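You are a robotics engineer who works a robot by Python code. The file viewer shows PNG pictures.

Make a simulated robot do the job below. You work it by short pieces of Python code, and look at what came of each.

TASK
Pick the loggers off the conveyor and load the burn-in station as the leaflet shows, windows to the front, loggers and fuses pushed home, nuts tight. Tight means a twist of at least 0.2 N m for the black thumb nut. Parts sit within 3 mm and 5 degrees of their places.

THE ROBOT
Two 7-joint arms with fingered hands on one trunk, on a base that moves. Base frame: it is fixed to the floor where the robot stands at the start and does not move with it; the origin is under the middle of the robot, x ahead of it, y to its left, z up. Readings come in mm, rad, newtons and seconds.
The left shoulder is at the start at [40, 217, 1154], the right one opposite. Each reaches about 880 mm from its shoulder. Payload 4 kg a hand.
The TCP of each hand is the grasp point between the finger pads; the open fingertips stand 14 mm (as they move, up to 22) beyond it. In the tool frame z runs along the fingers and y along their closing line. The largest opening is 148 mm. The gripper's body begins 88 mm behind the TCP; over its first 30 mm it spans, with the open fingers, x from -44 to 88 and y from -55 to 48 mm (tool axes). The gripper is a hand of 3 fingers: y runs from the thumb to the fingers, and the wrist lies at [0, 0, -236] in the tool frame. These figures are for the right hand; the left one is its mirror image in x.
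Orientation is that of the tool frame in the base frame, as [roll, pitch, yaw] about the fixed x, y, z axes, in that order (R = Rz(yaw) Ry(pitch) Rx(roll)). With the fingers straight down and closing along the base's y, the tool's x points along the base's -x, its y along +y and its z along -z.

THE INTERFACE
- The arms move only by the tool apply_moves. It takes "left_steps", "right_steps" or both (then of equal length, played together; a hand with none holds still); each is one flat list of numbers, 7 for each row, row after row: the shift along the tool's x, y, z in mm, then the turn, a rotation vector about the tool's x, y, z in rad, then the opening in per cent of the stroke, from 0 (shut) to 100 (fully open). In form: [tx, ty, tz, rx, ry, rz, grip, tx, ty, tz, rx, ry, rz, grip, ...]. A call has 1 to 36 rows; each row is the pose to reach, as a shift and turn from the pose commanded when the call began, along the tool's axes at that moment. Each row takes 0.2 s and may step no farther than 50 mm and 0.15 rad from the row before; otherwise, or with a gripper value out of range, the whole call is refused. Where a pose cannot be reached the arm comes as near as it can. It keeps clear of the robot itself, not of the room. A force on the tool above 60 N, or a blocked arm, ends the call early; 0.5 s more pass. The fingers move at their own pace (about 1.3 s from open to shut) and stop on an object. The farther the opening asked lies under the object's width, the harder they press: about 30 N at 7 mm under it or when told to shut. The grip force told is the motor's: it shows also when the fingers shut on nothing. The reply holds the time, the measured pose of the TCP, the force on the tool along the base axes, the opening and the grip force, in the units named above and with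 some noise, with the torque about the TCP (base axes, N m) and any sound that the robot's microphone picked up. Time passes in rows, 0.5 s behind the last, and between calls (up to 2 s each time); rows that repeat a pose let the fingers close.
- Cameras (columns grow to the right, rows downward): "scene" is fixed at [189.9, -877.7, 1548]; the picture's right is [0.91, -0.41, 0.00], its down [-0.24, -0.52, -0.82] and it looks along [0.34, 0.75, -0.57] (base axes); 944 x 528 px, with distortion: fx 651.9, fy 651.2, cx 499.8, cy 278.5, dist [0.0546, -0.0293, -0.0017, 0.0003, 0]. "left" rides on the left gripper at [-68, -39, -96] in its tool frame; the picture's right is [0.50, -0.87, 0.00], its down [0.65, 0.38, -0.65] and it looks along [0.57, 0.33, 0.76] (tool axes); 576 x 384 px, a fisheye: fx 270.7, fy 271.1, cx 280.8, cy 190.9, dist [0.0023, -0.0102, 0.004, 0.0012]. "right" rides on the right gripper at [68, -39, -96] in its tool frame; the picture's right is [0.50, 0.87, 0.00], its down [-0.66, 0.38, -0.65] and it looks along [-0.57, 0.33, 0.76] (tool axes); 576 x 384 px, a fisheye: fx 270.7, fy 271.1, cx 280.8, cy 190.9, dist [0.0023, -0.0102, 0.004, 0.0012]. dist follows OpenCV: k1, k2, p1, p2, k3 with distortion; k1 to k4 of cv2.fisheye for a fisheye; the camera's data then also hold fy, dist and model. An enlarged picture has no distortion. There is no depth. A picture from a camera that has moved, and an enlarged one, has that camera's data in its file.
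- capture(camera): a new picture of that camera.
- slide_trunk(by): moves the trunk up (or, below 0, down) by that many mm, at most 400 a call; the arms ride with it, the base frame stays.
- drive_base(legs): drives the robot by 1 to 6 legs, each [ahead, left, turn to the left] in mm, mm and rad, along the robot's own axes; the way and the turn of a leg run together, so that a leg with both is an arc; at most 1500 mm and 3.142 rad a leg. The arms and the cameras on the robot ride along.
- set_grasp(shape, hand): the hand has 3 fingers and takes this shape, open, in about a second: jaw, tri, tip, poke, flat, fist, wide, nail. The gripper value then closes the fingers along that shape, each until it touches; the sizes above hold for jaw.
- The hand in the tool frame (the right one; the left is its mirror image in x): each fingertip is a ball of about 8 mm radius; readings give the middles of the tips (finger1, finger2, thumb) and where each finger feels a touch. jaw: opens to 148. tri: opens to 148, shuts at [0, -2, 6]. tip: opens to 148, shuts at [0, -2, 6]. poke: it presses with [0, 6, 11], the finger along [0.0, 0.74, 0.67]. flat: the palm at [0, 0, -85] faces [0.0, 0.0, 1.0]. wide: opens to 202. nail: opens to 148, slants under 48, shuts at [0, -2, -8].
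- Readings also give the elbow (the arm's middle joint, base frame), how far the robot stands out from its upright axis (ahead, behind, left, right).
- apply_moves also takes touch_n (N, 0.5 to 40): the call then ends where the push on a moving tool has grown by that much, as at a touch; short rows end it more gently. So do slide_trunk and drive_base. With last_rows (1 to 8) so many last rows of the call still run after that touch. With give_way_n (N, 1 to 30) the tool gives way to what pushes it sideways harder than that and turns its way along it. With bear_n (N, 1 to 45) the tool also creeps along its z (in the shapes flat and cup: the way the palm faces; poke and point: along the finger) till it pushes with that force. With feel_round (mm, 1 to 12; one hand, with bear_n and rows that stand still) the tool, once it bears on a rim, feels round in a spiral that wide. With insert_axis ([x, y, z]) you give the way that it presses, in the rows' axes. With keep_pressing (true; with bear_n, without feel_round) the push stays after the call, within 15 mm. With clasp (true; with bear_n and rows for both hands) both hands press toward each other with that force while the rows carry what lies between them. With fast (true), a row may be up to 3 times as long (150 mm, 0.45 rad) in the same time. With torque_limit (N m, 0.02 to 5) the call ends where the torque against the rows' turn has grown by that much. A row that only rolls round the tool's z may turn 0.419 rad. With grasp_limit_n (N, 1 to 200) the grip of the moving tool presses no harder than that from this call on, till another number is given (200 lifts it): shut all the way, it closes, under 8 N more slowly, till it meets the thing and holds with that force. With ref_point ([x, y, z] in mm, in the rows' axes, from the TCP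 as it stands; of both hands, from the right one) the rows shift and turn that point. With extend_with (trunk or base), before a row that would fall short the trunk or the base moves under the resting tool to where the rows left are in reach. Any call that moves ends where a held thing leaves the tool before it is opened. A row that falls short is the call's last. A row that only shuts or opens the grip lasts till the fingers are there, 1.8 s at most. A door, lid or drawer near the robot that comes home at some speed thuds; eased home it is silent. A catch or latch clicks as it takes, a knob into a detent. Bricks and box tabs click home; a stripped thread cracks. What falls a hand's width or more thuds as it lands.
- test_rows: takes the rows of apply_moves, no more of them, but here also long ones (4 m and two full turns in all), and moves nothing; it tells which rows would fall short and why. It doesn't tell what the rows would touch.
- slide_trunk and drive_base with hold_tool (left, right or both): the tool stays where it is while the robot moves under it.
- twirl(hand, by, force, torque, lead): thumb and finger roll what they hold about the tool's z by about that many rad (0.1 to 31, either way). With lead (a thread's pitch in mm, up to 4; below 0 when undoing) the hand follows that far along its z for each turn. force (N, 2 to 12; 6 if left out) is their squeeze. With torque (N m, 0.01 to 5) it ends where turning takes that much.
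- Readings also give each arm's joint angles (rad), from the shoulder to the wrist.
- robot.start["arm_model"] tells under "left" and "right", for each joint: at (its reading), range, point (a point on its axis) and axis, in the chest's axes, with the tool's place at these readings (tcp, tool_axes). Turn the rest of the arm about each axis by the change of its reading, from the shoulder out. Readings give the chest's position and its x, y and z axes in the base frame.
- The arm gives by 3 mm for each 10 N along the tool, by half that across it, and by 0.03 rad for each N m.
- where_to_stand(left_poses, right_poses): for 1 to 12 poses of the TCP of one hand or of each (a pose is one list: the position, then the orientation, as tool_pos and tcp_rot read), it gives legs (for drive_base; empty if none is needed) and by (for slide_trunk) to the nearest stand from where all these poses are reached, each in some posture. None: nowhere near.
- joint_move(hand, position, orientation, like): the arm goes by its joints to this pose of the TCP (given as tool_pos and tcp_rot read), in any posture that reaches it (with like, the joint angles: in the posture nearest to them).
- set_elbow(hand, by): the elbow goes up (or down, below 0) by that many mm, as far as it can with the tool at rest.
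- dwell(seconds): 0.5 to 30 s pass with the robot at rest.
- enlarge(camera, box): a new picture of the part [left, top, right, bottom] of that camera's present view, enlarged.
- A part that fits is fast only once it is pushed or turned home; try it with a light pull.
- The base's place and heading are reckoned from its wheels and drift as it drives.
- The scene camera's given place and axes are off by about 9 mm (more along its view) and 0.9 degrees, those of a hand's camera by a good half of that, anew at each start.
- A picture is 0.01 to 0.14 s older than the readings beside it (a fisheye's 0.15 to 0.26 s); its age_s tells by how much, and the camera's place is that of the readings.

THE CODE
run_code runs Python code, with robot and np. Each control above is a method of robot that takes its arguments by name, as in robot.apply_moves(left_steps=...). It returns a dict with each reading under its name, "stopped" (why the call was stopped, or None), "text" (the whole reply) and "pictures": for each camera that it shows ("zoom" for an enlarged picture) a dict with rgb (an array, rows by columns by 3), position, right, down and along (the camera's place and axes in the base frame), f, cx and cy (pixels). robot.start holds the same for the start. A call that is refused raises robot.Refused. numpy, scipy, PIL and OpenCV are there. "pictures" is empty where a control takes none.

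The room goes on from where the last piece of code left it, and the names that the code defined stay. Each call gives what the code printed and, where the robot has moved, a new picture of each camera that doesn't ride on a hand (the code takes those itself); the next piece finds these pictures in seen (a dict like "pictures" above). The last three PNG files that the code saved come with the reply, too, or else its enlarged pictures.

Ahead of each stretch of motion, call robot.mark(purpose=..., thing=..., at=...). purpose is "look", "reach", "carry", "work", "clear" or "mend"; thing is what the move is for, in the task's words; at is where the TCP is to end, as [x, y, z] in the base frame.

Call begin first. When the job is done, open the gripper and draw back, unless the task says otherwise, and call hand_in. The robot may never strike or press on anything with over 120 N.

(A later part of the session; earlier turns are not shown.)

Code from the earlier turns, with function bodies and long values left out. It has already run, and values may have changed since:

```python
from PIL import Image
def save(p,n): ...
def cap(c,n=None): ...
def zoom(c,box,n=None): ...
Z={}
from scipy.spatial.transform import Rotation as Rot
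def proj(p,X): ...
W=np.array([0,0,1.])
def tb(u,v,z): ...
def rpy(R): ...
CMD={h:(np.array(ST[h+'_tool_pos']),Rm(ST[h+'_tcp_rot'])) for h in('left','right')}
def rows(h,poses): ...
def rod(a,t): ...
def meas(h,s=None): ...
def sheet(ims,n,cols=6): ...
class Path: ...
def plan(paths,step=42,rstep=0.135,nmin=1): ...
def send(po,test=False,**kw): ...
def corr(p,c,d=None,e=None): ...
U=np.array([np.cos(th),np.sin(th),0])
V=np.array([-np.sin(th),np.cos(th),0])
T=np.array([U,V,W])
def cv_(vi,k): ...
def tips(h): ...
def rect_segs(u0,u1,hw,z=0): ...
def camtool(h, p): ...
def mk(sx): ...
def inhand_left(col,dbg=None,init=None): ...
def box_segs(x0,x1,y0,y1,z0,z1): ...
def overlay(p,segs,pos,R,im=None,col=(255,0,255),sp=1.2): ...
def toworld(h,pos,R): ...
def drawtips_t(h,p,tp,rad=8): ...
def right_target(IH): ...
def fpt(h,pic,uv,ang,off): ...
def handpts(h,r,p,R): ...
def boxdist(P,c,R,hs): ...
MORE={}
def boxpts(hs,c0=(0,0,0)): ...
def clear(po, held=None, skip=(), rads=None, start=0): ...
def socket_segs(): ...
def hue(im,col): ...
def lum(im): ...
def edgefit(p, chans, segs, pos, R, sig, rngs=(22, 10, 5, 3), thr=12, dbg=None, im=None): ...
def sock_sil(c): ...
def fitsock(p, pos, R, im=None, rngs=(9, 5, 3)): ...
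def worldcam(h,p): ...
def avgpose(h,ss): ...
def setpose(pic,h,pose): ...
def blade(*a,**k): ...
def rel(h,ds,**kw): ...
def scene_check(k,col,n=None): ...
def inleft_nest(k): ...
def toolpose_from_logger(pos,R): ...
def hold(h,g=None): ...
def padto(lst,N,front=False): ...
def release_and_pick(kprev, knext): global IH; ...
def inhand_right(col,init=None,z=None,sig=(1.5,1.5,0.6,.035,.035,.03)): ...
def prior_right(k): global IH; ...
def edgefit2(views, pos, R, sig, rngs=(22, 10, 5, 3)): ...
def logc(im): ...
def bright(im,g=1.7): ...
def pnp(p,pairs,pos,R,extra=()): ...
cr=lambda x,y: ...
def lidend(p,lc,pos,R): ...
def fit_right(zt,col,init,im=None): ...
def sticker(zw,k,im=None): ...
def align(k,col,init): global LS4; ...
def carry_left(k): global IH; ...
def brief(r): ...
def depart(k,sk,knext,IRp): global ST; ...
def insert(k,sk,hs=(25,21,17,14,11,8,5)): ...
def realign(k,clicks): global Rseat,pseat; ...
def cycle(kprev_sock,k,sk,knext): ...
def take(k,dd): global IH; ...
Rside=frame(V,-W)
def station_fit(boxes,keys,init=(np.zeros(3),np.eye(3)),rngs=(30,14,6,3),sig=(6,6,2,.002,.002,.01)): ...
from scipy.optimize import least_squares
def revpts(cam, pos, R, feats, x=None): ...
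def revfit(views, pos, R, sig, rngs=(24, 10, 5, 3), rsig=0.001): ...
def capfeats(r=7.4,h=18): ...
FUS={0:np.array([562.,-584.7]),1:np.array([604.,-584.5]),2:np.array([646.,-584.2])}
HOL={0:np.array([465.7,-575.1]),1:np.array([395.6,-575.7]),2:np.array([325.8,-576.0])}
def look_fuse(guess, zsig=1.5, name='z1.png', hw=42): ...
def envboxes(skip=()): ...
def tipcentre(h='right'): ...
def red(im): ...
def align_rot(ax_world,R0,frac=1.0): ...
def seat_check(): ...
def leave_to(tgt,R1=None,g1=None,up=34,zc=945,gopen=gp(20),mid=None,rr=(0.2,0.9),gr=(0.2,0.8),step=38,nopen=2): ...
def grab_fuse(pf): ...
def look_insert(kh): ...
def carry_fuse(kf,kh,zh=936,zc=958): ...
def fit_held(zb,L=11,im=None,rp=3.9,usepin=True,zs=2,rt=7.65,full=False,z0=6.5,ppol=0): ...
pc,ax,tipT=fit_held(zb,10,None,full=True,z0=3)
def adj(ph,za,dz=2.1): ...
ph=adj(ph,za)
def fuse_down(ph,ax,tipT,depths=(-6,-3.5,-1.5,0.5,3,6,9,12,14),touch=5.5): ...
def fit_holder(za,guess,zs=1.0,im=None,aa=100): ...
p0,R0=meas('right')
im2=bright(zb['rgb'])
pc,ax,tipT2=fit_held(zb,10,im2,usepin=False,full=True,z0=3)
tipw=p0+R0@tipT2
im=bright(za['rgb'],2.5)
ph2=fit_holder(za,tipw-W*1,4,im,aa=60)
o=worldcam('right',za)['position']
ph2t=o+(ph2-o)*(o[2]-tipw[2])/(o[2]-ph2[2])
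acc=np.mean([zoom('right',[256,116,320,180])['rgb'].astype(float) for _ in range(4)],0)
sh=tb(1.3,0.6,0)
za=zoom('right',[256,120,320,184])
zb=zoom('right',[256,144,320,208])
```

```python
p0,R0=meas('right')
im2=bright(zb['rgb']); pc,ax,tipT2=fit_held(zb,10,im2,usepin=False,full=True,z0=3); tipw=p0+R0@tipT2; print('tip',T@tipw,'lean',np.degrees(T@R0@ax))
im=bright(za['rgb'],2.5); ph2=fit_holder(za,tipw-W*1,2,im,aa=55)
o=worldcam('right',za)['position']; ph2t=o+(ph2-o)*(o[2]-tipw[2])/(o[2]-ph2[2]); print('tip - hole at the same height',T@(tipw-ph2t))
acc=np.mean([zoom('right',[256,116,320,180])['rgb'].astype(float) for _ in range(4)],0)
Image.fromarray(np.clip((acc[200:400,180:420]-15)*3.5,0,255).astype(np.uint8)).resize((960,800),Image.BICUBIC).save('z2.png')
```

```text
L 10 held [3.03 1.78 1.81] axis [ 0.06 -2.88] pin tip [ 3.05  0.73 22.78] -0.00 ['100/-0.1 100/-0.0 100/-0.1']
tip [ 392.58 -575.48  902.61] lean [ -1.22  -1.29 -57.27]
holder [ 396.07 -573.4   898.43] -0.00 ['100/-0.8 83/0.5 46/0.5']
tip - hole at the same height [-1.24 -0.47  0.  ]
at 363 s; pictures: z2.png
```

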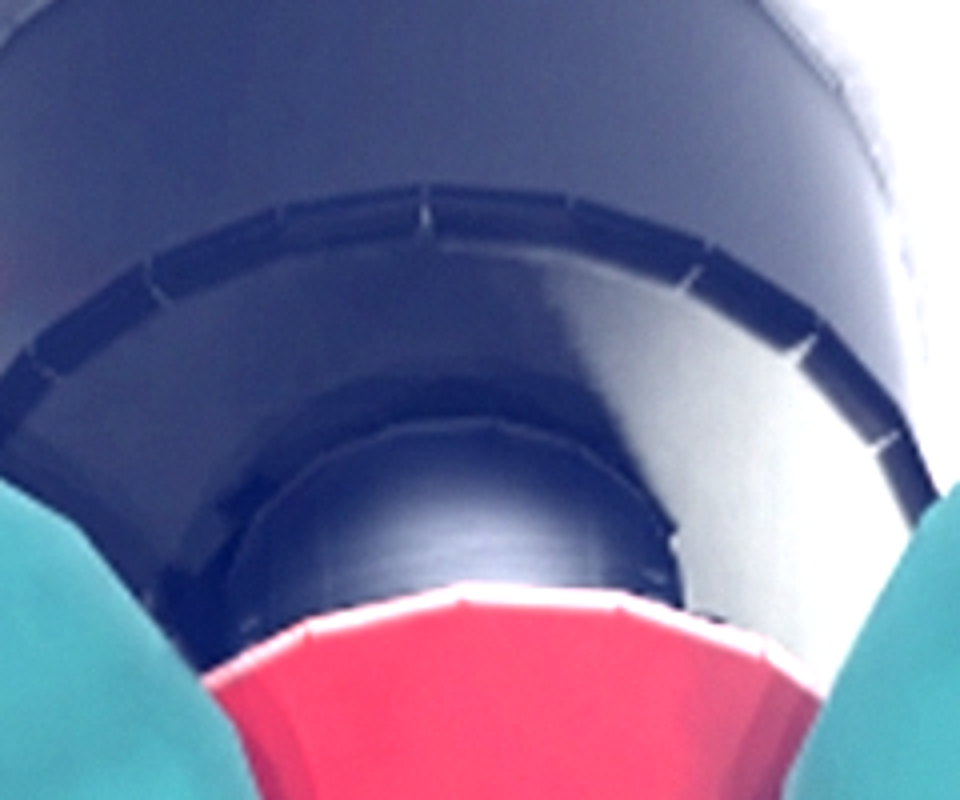

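```python
robot.mark(purpose='mend',thing='fuse',at=[float(x) for x in meas('right')[0]+tb(1.2,0.35,3)])
sh=tb(1.2,0.35,0)
r=rel('right',[(W*3.2,0),(sh+W*3.6,0)])
za=zoom('right',[256,120,320,184]); zb=zoom('right',[256,144,320,208])
p0,R0=meas('right')
im2=bright(zb['rgb']); pc,ax,tipT2=fit_held(zb,10,im2,usepin=False,full=True,z0=2.3); tipw=p0+R0@tipT2; print('tip',T@tipw,'lean',np.degrees(T@R0@ax))
im=bright(za['rgb'],2.5); ph2=fit_holder(za,tipw-W*3,2,im,aa=65)
o=worldcam('right',za)['position']
for gap in (0,1,2,3): ph2t=o+(ph2-o)*(o[2]-tipw[2]+gap)/(o[2]-ph2[2]); print('gap',gap,'tip - hole',T@(tipw-ph2t))
acc=np.mean([zoom('right',[256,116,320,180])['rgb'].astype(float) for _ in range(4)],0)
Image.fromarray(np.clip((acc[200:400,180:420]-15)*3.5,0,255).astype(np.uint8)).resize((960,800),Image.BICUBIC).save('z2.png'); sheet([im,im2],'z1.png',2)
```

```text
t=363.9 stopped=None
 L [ 385.8 -110.  1140.2] F=[ 0.5 -0.5 -0.9] open=54.7 gf=0.0 margin=0.45
 R [ 396.2 -575.2  927.7] F=[ 0.1  0.1 -0.5] open=12.1 gf=19.8 margin=0.46
L 10 held [2.96 1.82 2.08] axis [-0.42 -2.93] pin tip [ 2.8   0.74 23.05] 0.00 ['100/-0.1 100/-0.1 100/-0.1']
tip [ 393.07 -573.78  904.72] lean [ -0.5   -1.41 -57.28]
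holder [ 395.81 -572.6   898.03] -0.00 ['100/-0.8 89/0.5 57/0.6']
gap 0 tip - hole [0.81 1.3  0.  ]
gap 1 tip - hole [0.28 0.93 1.  ]
gap 2 tip - hole [-0.25  0.56  2.  ]
gap 3 tip - hole [-0.78  0.19  3.  ]
at 364 s; pictures: scene, z2.png, z1.png
```

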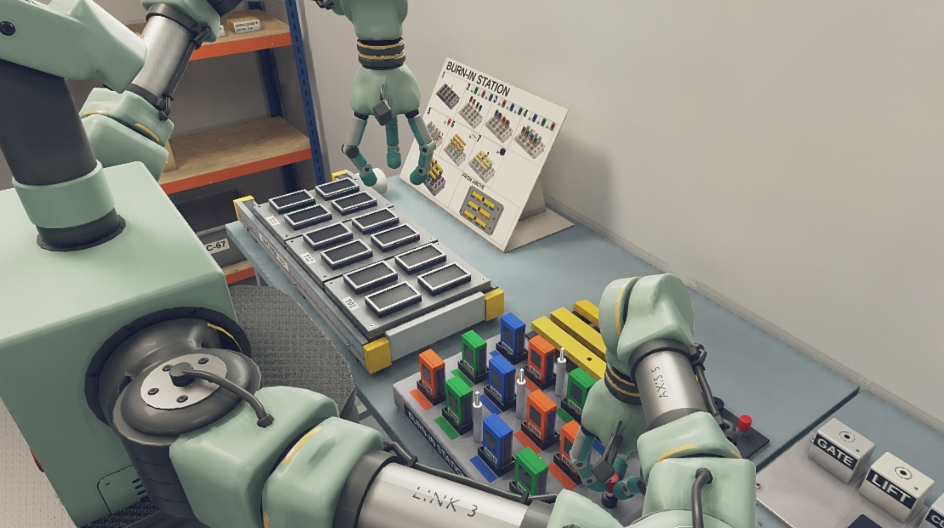

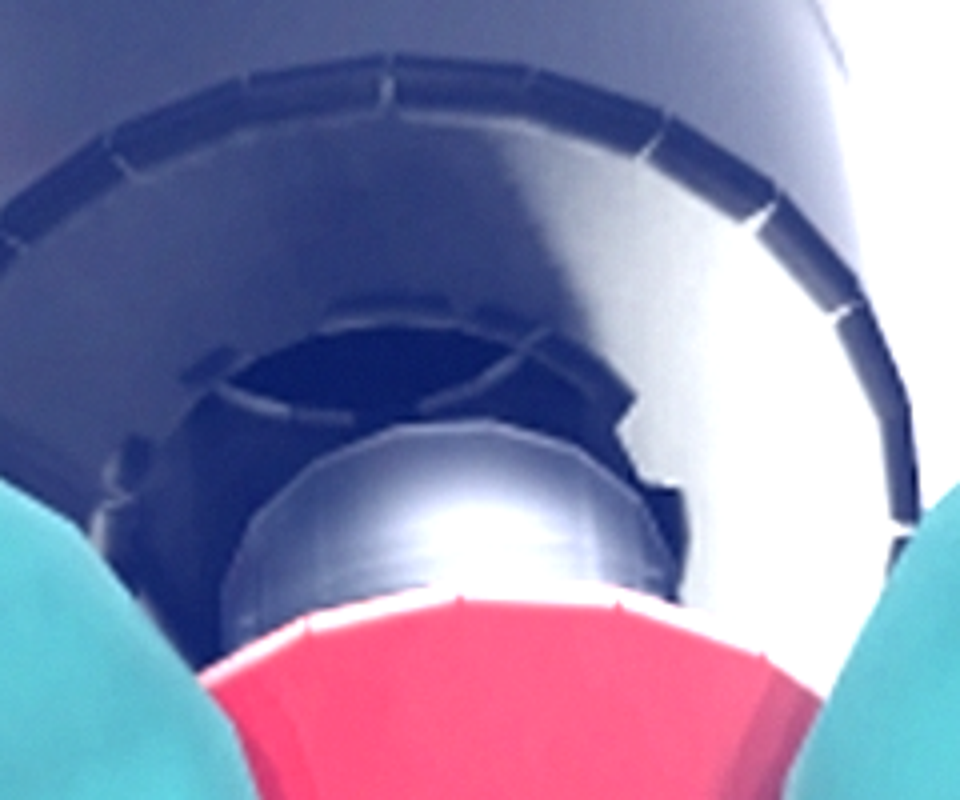

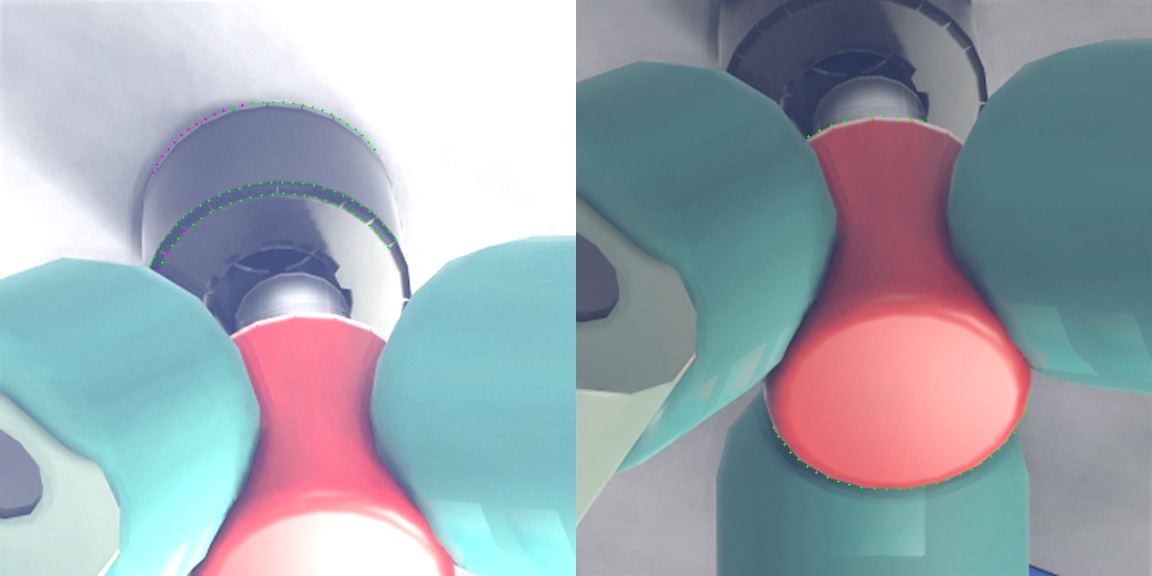

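```python
robot.mark(purpose='work',thing='fuse',at=[float(x) for x in meas('right')[0]-W*12])
sh=tb(0.1,-0.25,0)
r=rel('right',[(sh-W*d,0) for d in (2,4,6,9,12,15,18)],touch_n=6); tips('right')
za=zoom('right',[256,120,320,184]); zb=zoom('right',[256,144,320,208]); sheet([np.clip((za['rgb'].astype(float)-15)*4,0,255).astype(np.uint8),bright(zb['rgb'])],'z1.png',2)
```

```text
t=366.1 stopped=stopped in row 7 (right hand): the force on the tool changed by as much as was asked; the commanded pose now lies on the row's line, as far along as the tool got
 L [ 385.3 -111.  1140.5] F=[-0.6 -0.4  0.3] open=54.7 gf=0.1 margin=0.45
 R [ 396.5 -576.4  913.5] F=[ 1.6 -1.2 -0.5] open=12.5 gf=20.0 margin=0.46
  >> heard: snap
right tips [[11.3, 7.1, 5.0], [-10.5, 5.9, 5.0], [0.0, -12.1, 5.1]] {'right_touch': [[8.0, 4.3, 4.9], [-6.6, 3.9, 4.8], [1.0, -8.4, 5.2]]}
at 366 s; pictures: scene, z1.png
```

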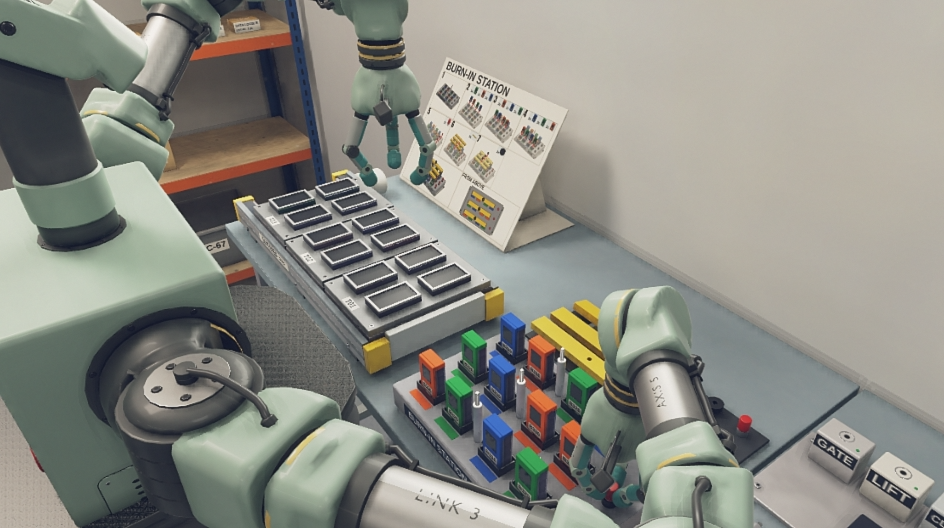

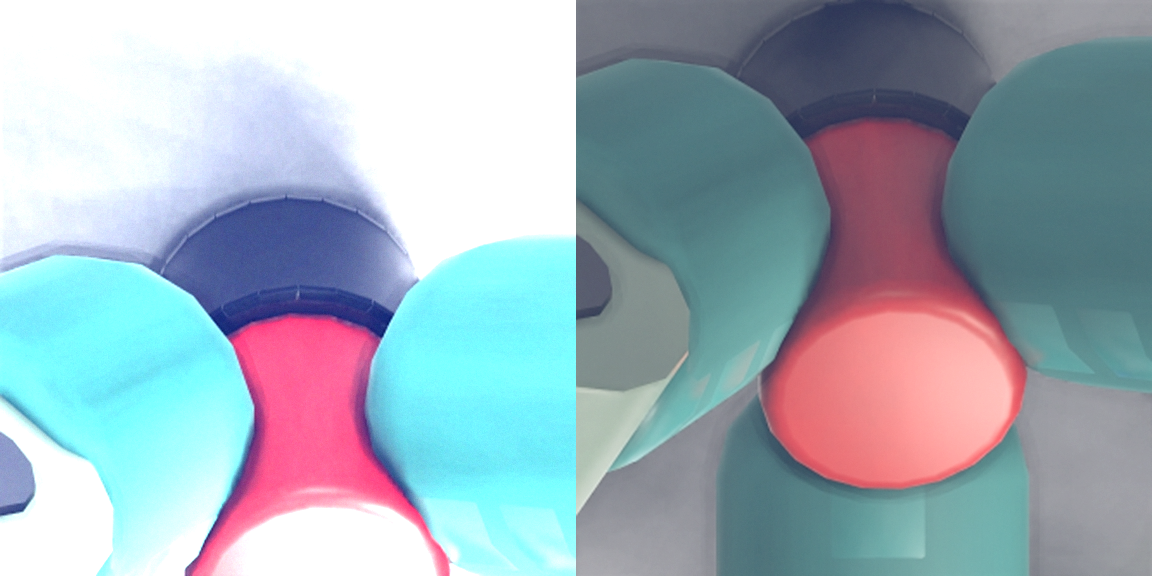

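```python
zs_=[zoom('right',[256,120,320,184]) for _ in range(5)]; acc=np.mean([z['rgb'].astype(float) for z in zs_],0); zseat=camtool('right',zs_[0])
Image.fromarray(np.clip((acc[170:370,160:420]-15)*4.5,0,255).astype(np.uint8)).resize((1040,800),Image.BICUBIC).save('z2.png')
im2=bright(zb['rgb']); pcS,axS,_=fit_held(zb,10,im2,usepin=False,full=True,z0=2.3); CbS=pcS+axS*11; print(CbS)
```

```text
L 10 held [2.78 1.6  2.15] axis [-0.67 -2.44] pin tip [ 2.53  0.71 23.13] 0.01 ['100/-0.2 100/-0.1 100/-0.2']
[ 2.65  1.14 13.14]
at 366 s; pictures: z2.png
```

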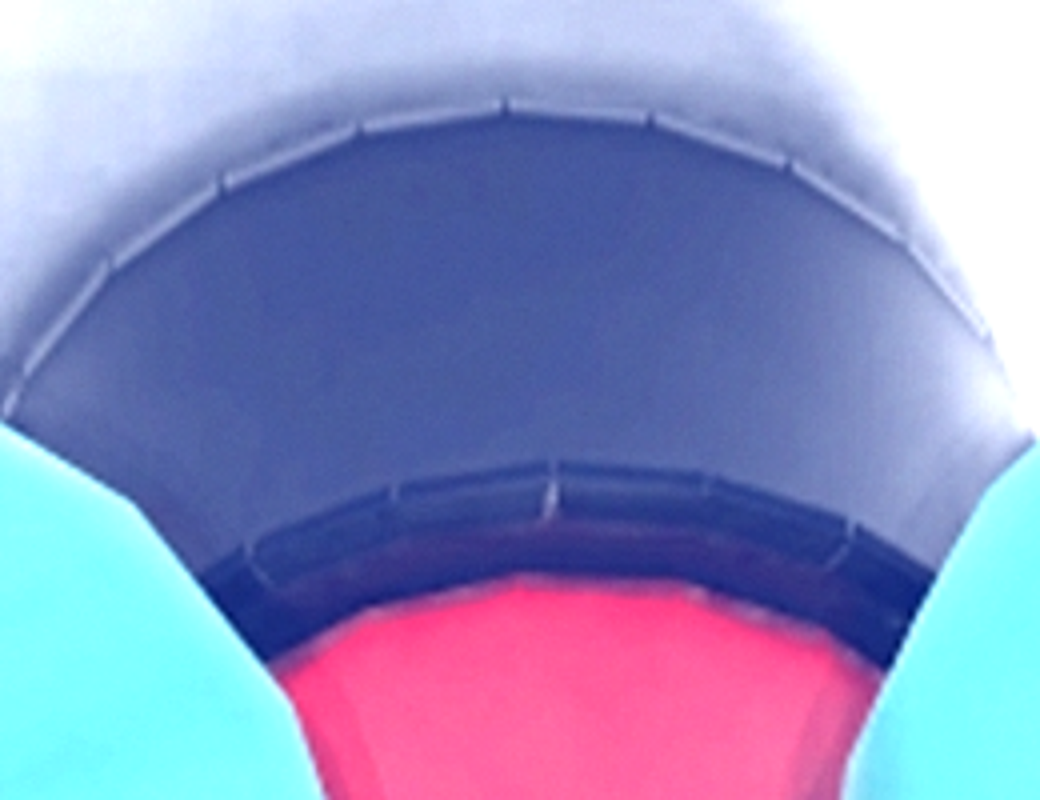

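```python
top=np.array([(247,540),(393,484),(553,461),(706,476),(851,521)])/4+[160,170]-0.375
bot=np.array([(108,262),(222,182),(359,126),(504,103),(650,119),(787,164),(905,240)])/4+[160,170]-0.375
p0,R0=meas('right'); zw=worldcam('right',zs_[0]); Cw=p0+R0@CbS; print(T@Cw)
def res(x,r):
    c=x[:3]; a=x[3]; H=x[4]
    A=a+np.radians(15)*np.arange(-2,3)*sg; B=a+np.radians(15)*np.arange(-3,4)*sg
    P1=c+np.c_[r*np.cos(A),r*np.sin(A),0*A-0.5]; P2=c+np.c_[r*np.cos(B),r*np.sin(B),0*B-H]
    return np.r_[(proj(zw,P1)-top).ravel(),(proj(zw,P2)-bot).ravel()]
d=zw['position']-Cw; a0=np.arctan2(d[1],d[0])
for sg in(1,-1):
  for r_ in(9.25,9.5,9.75):
    s=least_squares(res,np.r_[Cw,a0,12],args=(r_,)); print(sg,r_,T@(s.x[:3]-Cw),s.x[4],np.sqrt(2*s.cost/24))
```

```text
[ 393.62 -574.93  900.44]
1 9.25 [  600.35   436.64 -1181.87] 114.43807048064966 41.38030642648592
1 9.5 [  583.53   424.47 -1151.55] 108.74450984413971 41.18455140170303
1 9.75 [  583.88   424.74 -1152.58] 108.85808539956383 41.087686980856624
-1 9.25 [-0.18 -0.17  0.67] 11.23388463217314 0.562598324472952
-1 9.5 [ 1.6   1.09 -2.35] 11.523989604154332 0.5625983244729342
-1 9.75 [ 3.37  2.35 -5.38] 11.814094594891479 0.5625983244729317
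at 366 s; pictures: none, as the robot has not moved
```

```python
MORE['hf1']=(tb(394.5,-574.3,902),(7,7,15.5))
p0,R0=meas('right'); tgt=tb(*FUS[2],903)+tb(1,-1,0)
mid=[p0+W*26,p0+W*40+U*22,tb(470,-579,952),tb(560,-582,948),tgt+W*32-U*22,tgt+W*14,tgt]
po=leave_to(tgt,mid=mid,step=44); cl=clear(po,start=3)
assert cl>4
robot.mark(purpose='reach',thing='fuse',at=[float(x) for x in tb(*FUS[2],879)])
r=send(po)
pf=look_fuse(tb(*FUS[2],879),1.5); cap('right','r.png');
print(robot.where_to_stand(right_poses=[list(tb(327,-575,912))+list(rpy(Rside)),list(tb(330,-575,958))+list(rpy(Rside))])['text'])
```

```text
[(396, -576, 915), (396, -576, 915), (398, -576, 929), (418, -577, 951), (460, -578, 952), (501, -580, 951), (543, -581, 948), (584, -583, 943), (624, -584, 933), (645, -584, 915), (648, -584, 903)]
clearance [(8.9, 'r:hf1', 3), (11.5, 'r:fuse2', 10), (19.6, 'r:L13', 3), (20.1, 'r:hf0', 4), (22.2, 'r:L23', 3)] rows 11
t=369.4 stopped=None
 L [ 386.  -109.7 1140.1] F=[ 1.   0.1 -0.2] open=54.7 gf=0.1 margin=0.46
 R [ 649.1 -583.   902.8] F=[0.2 0.2 1. ] open=24.4 gf=0.0 margin=0.56
fuse top [ 646.21 -580.46  879.23] dr 0.03 ['100/-0.0 100/-0.0 100/0.2 100/-0.1']
legs: []
by: 0.0
at 369 s; pictures: scene, z1.png, r.png
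```

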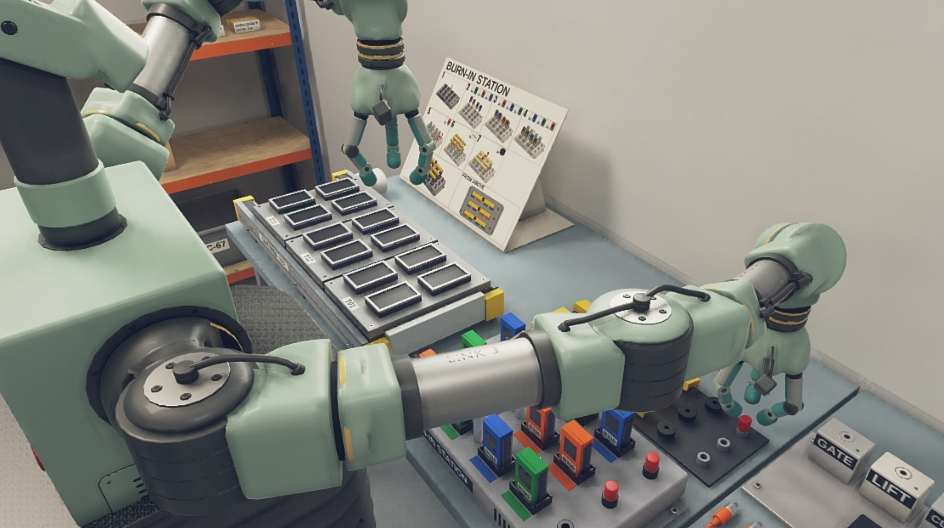

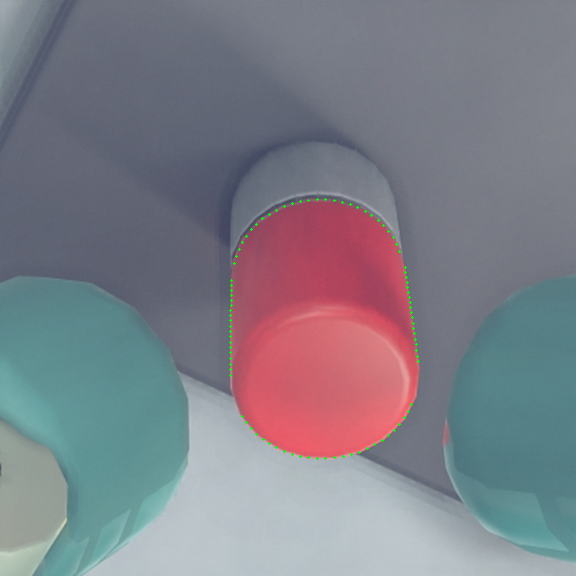

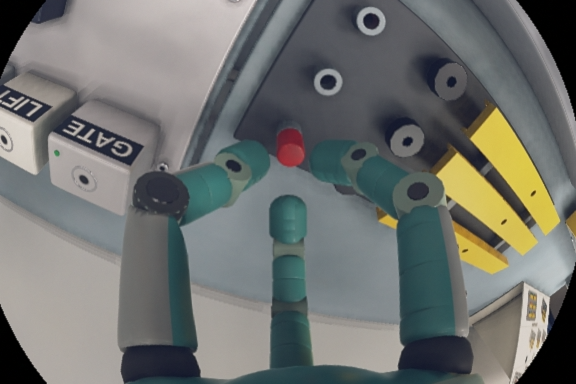

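```python
Z['r_b3']=worldcam('right',zoom('right',[400,90,576,290],'z1.png')); Z['r_n3']=worldcam('right',zoom('right',[360,40,490,170],'z2.png'))
Z['s_n3']=corr(zoom('scene',[630,370,770,490],'z3.png'),'scene')
ok=grab_fuse(pf+W*0.5); assert ok
def carry_fuse2(kf,kh,zh=932,zc=958):
    p0,R0=meas('right'); c,rr=tipcentre(); c=c+[1.5,1.3]
    tgt=tb(*HOL[kh],zh)-Rside@np.r_[c,0]; q=T@p0; qt=T@tgt
    pts=[p0+W*22,p0+W*50-U*12,tb(q[0]-70,q[1]+1,zc-2),tb(470,qt[1],zc+1),tb(395,qt[1],zc+1),tb(qt[0]+28,qt[1],zc-3),tgt+W*9+U*2,tgt]
    po=plan([Path('right',pts,Rside,0)],step=44)
    print([tuple(int(round(y)) for y in T@x[0]) for x in po['right']])
    MORE.pop('fuse%d'%kf,None)
    cl=clear(po,held=('right',np.r_[c,1],np.eye(3),(8,8,15),(0,0,15)),start=2)
    return po,cl,tgt
po,cl,tgt=carry_fuse2(2,2,934); print(send(po,test=True))
```

```text
t=371.4 stopped=None
 L [ 386.1 -109.7 1140.1] F=[0.6 1.1 0.5] open=54.7 gf=0.1 margin=0.46
 R [ 645.4 -582.9  879.3] F=[ 0.4  0.2 -0.4] open=11.4 gf=14.2 margin=0.61
  >> left_mean force: [-0.12, -0.08, 0.1]
  >> right_mean force: [0.05, -0.22, 0.25]
right tips [[10.7, 4.2, 4.0], [-13.3, 7.3, 6.7], [0.7, -13.1, 4.5]] {'right_touch': [[4.3, 3.1, 5.2], [-8.1, 4.0, 5.4], [-0.8, -8.2, 5.3]]}
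[-2.04  0.02] 13.4066839526657
[(645, -583, 892), (637, -583, 919), (603, -582, 943), (561, -581, 954), (519, -579, 958), (476, -576, 959), (433, -576, 959), (391, -576, 958), (353, -576, 954), (331, -576, 944), (325, -576, 934)]
clearance [(9.7, 'held:hf1', 7), (10.1, 'held:hf0', 5), (15.5, 'held:station', 10), (22.2, 'r:L03', 10), (23.7, 'r:L13', 8)] rows 11
every row is in reach
at 371 s; pictures: scene, z1.png, z2.png, z3.png
```

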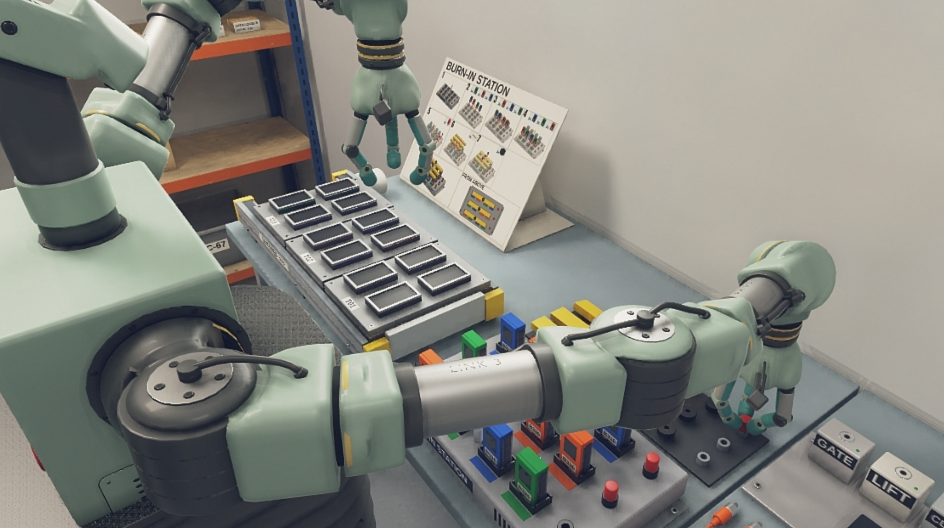

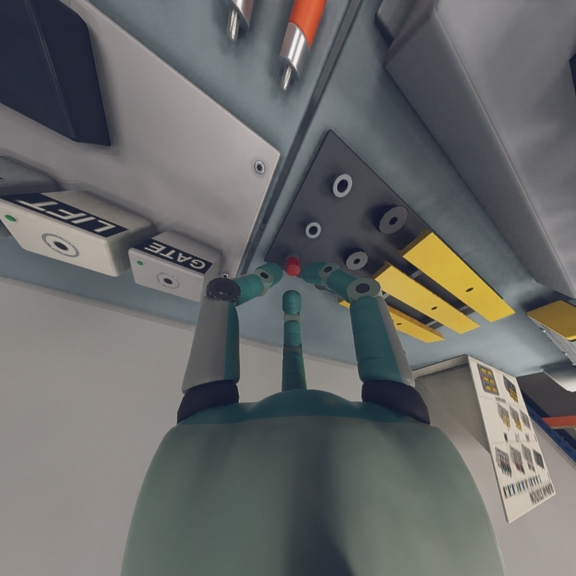

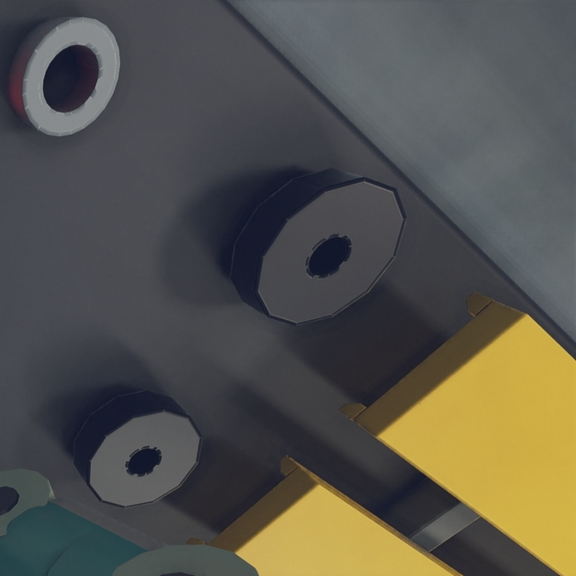

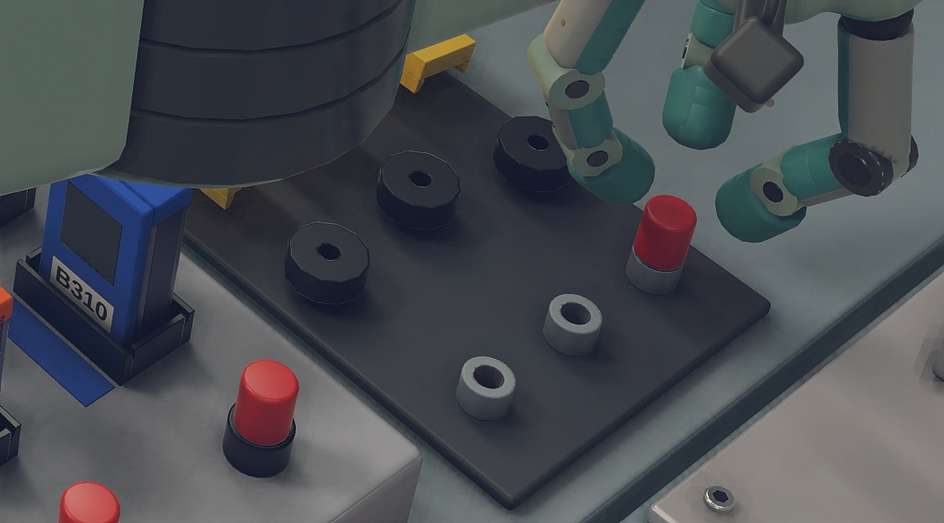

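```python
robot.mark(purpose='carry',thing='fuse',at=[float(x) for x in tgt-W*17])
r=send(po); tips('right')
def measure_fh(kh,z0=6,full=False,aa=80):
    za=zoom('right',[256,112,320,176]); zb=zoom('right',[256,144,320,208]); p0,R0=meas('right')
    im2=bright(zb['rgb']); pc,ax,tp=fit_held(zb,10,im2,full=full,z0=z0)
    im=bright(za['rgb'],2.2); ph=fit_holder(za,tb(*HOL[kh],897),3.0,im,aa=aa); ph=adj(ph,za,2.7)
    print('tip - hole',T@(p0+R0@tp-ph),'lean',np.degrees(T@R0@ax)[:2]); sheet([im,im2],'z1.png',2); return ph,ax,tp,za,zb
ph,ax,tipT,za,zb=measure_fh(2)
```

```text
t=374.8 stopped=None
 L [ 384.7 -110.1 1139.3] F=[-0.5  0.4 -0.2] open=54.7 gf=0.1 margin=0.45
 R [ 325.4 -572.2  934.9] F=[-0.   0.8  0.5] open=11.8 gf=14.1 margin=0.18
right tips [[10.7, 4.2, 4.0], [-13.3, 7.3, 6.7], [0.3, -12.9, 6.3]] {'right_touch': [[4.7, 3.3, 4.9], [-9.1, 4.4, 5.6], [-1.1, -7.8, 6.5]]}
L 10 held [-0.55  1.46  7.05] axis [ 1.01 -0.02] pin tip [-0.18  1.45 28.04] -0.01 ['100/-0.1 85/-0.1 90/0.1 100/0.1']
holder [ 327.59 -574.    895.92] 0.01 ['100/-0.5 83/0.2 50/0.6']
tip - hole [-0.73  4.07  8.23] lean [-1.29 -0.04]
at 375 s; pictures: scene, z1.png
```

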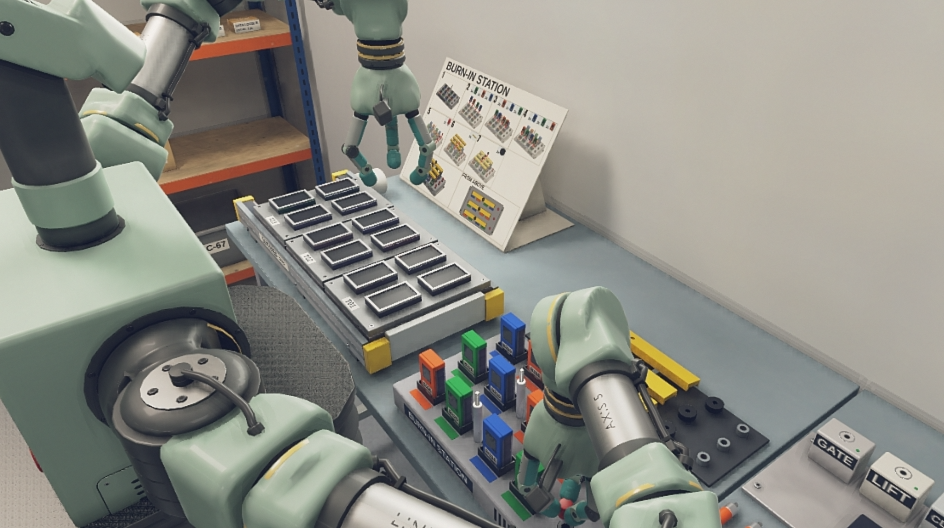

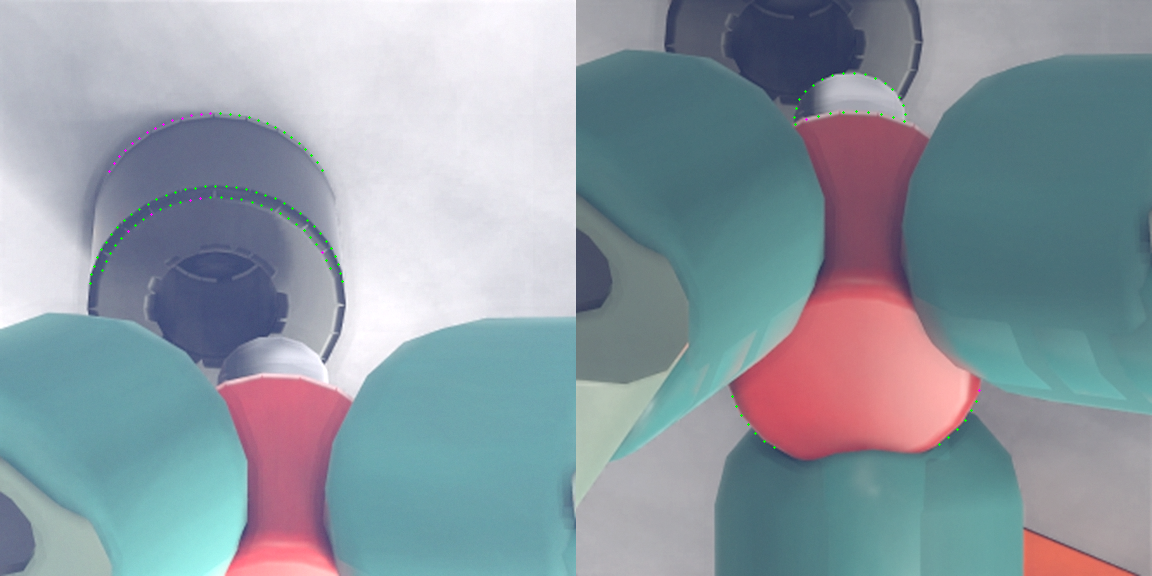

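```python
sh=tb(0.7,-3.7,-4)
r=rel('right',[(sh*0.6,0),(sh,0)])
ph,ax,tipT,za,zb=measure_fh(2,7,aa=70)
```

```text
t=375.7 stopped=None
 L [ 384.7 -110.  1139.2] F=[-0.2 -0.2 -0.9] open=54.7 gf=0.0 margin=0.45
 R [ 327.5 -576.4  932.2] F=[ 0.2 -0.6 -0.2] open=11.8 gf=13.5 margin=0.19
L 10 held [-0.15  1.22  6.64] axis [0.31 0.37] pin tip [-0.03  1.35 27.64] 0.03 ['100/0.1 100/0.1 100/-0.4 87/0.0']
holder [ 326.75 -574.32  896.98] 0.00 ['100/-0.6 96/0.5 50/1.7']
tip - hole [2.01 0.16 4.88] lean [-0.6   0.34]
at 376 s; pictures: scene, z1.png
```

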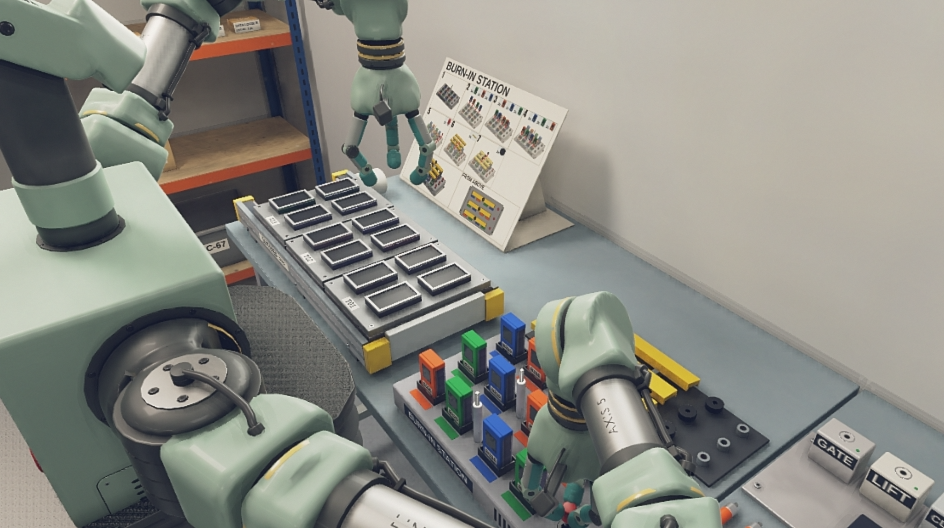

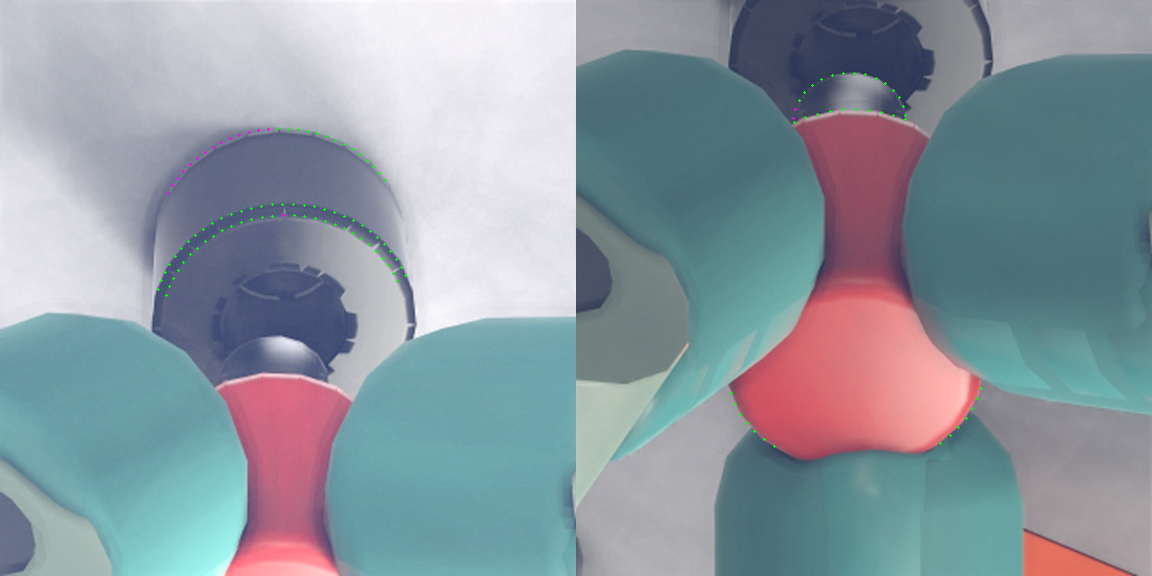

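```python
robot.mark(purpose='work',thing='fuse',at=[float(x) for x in meas('right')[0]-W*15])
sh=tb(-1.7,0,0)
r=rel('right',[(sh-W*d,0) for d in (1.5,3.5,5.5,8,11,14,17,20)],touch_n=6); tips('right')
za=zoom('right',[256,120,320,184]); zb=zoom('right',[256,144,320,208]); sheet([np.clip((za['rgb'].astype(float)-15)*4,0,255).astype(np.uint8),bright(zb['rgb'])],'z1.png',2)
```

```text
t=378.0 stopped=stopped in row 8 (right hand): the force on the tool changed by as much as was asked; the commanded pose now lies on the row's line, as far along as the tool got
 L [ 384.7 -110.  1139.1] F=[0.4 0.  0.5] open=54.7 gf=0.1 margin=0.45
 R [ 324.8 -577.7  917.4] F=[-2.2 -0.8  2.3] open=12.1 gf=19.2 margin=0.18
  >> heard: snap
right tips [[10.7, 4.2, 4.0], [-11.9, 6.9, 5.1], [0.4, -12.9, 5.0]] {'right_touch': [[5.4, 2.3, 5.1], [-8.1, 5.6, 4.9], [0.2, -8.0, 4.7]]}
at 378 s; pictures: scene, z1.png
```

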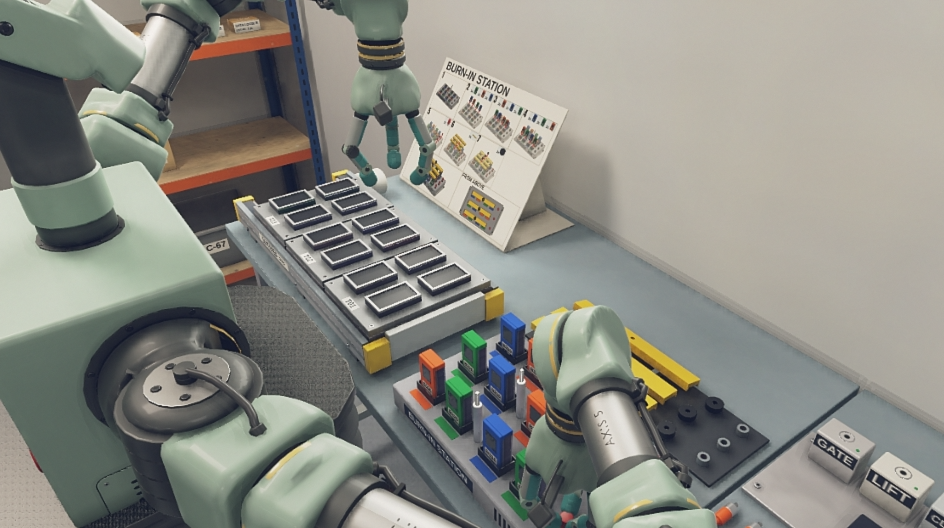

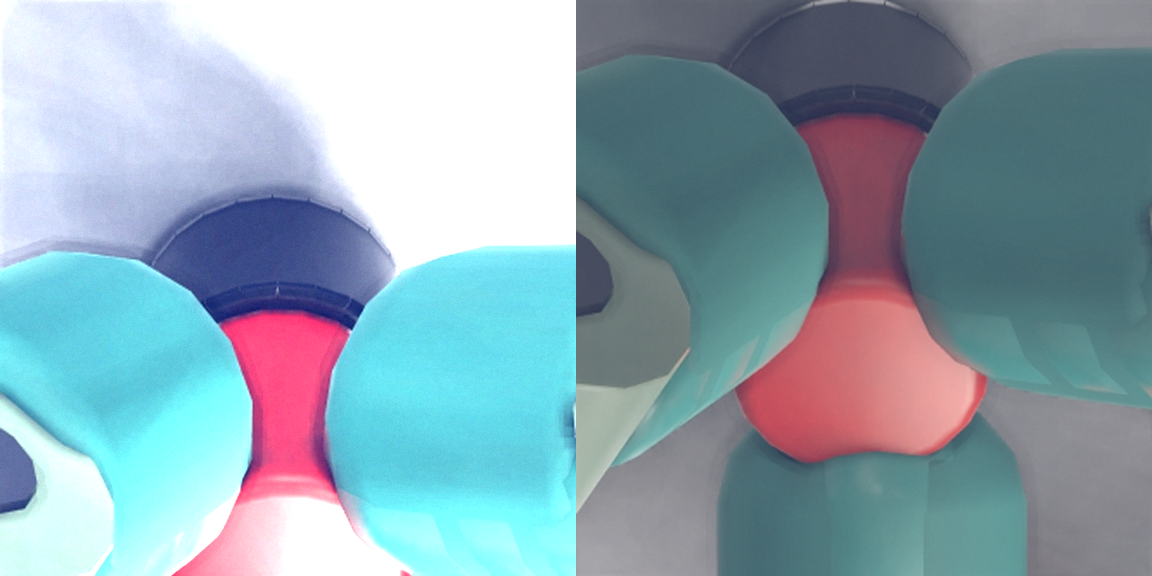

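```python
save(Z['r_bars'],'z1.png'); save(Z['s_tray'],'z2.png'); Z['s_b4']=corr(zoom('scene',[610,310,740,420],'z3.png'),'scene'); print(Z['r_bars']['f'])
```

```text
351.2
at 378 s; pictures: z1.png, z2.png, z3.png
```

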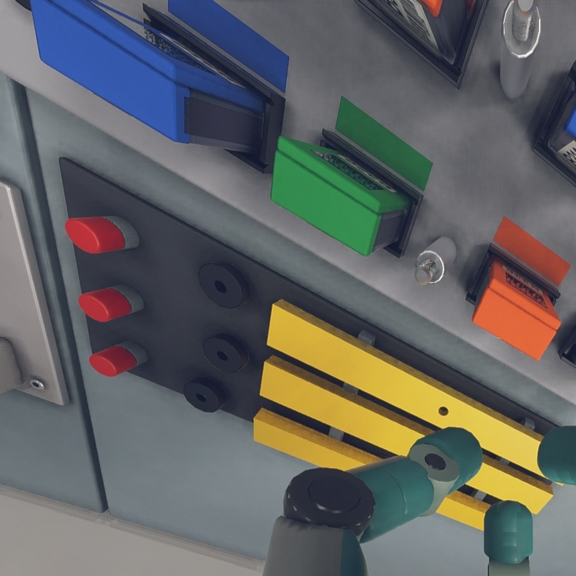

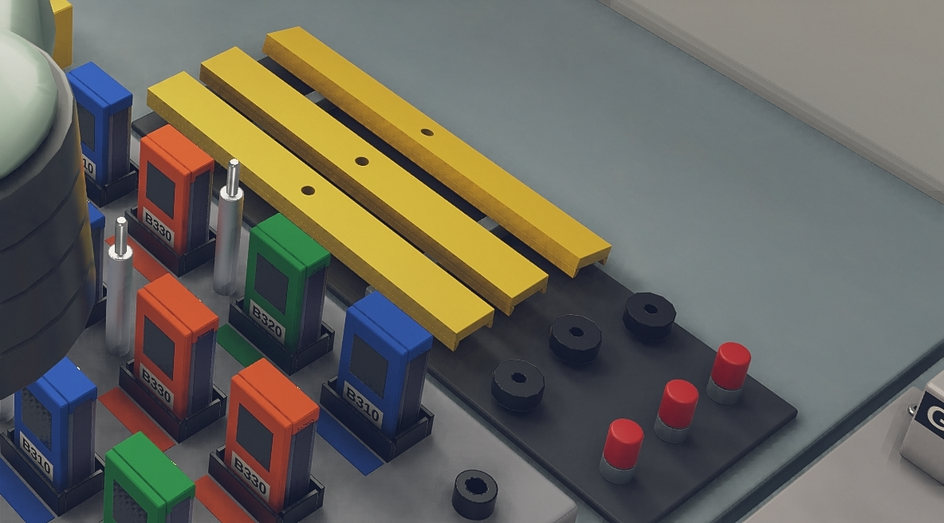

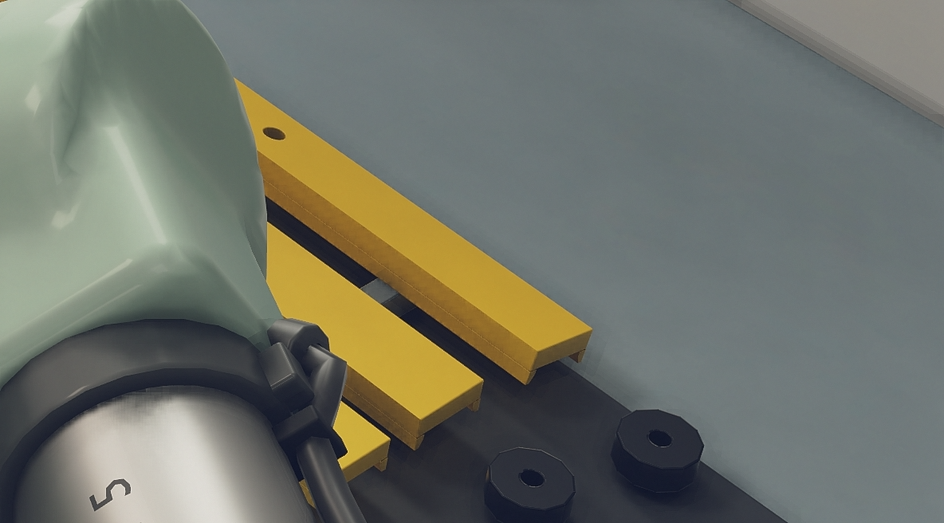

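```python
RB=rod(W,np.radians(30))@Rside
print(T@RB@np.array([[.866,.5,0],[-.866,.5,0],[0,-1,0],[68,-39,-96]]).T)
for tilt in (0,3,6,9,12):
    R1=rod(V,np.radians(tilt))@RB; p1=tb(662,-366,869)
    CMD['right']=meas('right'); t=robot.test_rows(right_steps=rows('right',[(tb(450,-500,992),RB,30),(p1+W*60,R1,30),(p1,R1,30)]))['text']; print(tilt,T@(-R1[:,2]),t[:400])
```

```text
[[ -1.     0.5    0.5  -39.39]
 [  0.     0.87  -0.87 -67.77]
 [  0.     0.     0.    96.  ]]
0 [0. 0. 1.] right hand would fall short: row 2, 3 (row 2: the arm is stretched; short by 5.0 mm and 0.0 rad; no clear posture reaches the last pose from here; it does with the base 100.0 mm ahead and 0.0 to the left; it does with the tool turned by [0.175, -0.192, 0.0] rad about the base axes; with extend_with the robot looks for a place from which the rows are in reach)
right fingertips at the last pose, as 
3 [0.05 0.   1.  ] right hand would fall short: row 2, 3 (row 2: the arm is stretched; short by 18.0 mm and 0.0 rad; no clear posture reaches the last pose from here; it does with the base 100.0 mm ahead and 0.0 to the left; it does with the tool turned by [0.349, -0.384, -0.017] rad about the base axes; with extend_with the robot looks for a place from which the rows are in reach)
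right fingertips at the last pose,
6 [0.1  0.   0.99] right hand would fall short: row 2, 3 (row 2: the arm is stretched; short by 29.0 mm and 0.017 rad; no clear posture reaches the last pose from here; it does with the base 100.0 mm ahead and 0.0 to the left; it does with the tool turned by [0.349, -0.384, -0.017] rad about the base axes; with extend_with the robot looks for a place from which the rows are in reach)
right fingertips at the last pos
9 [0.16 0.   0.99] right hand would fall short: row 2, 3 (row 2: the arm is stretched; short by 38.0 mm and 0.017 rad; no clear posture reaches the last pose from here; it does with the base 100.0 mm ahead and 0.0 to the left; it does with the tool turned by [0.349, -0.384, -0.035] rad about the base axes; with extend_with the robot looks for a place from which the rows are in reach)
right fingertips at the last pos
12 [0.21 0.   0.98] right hand would fall short: row 2, 3 (row 2: the arm is stretched; short by 49.0 mm and 0.035 rad; no clear posture reaches the last pose from here; it does with the base 200.0 mm ahead and 0.0 to the left; it does with the tool turned by [0.349, -0.384, -0.052] rad about the base axes; with extend_with the robot looks for a place from which the rows are in reach)
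right fingertips at the last pos
at 378 s; pictures: scene
```

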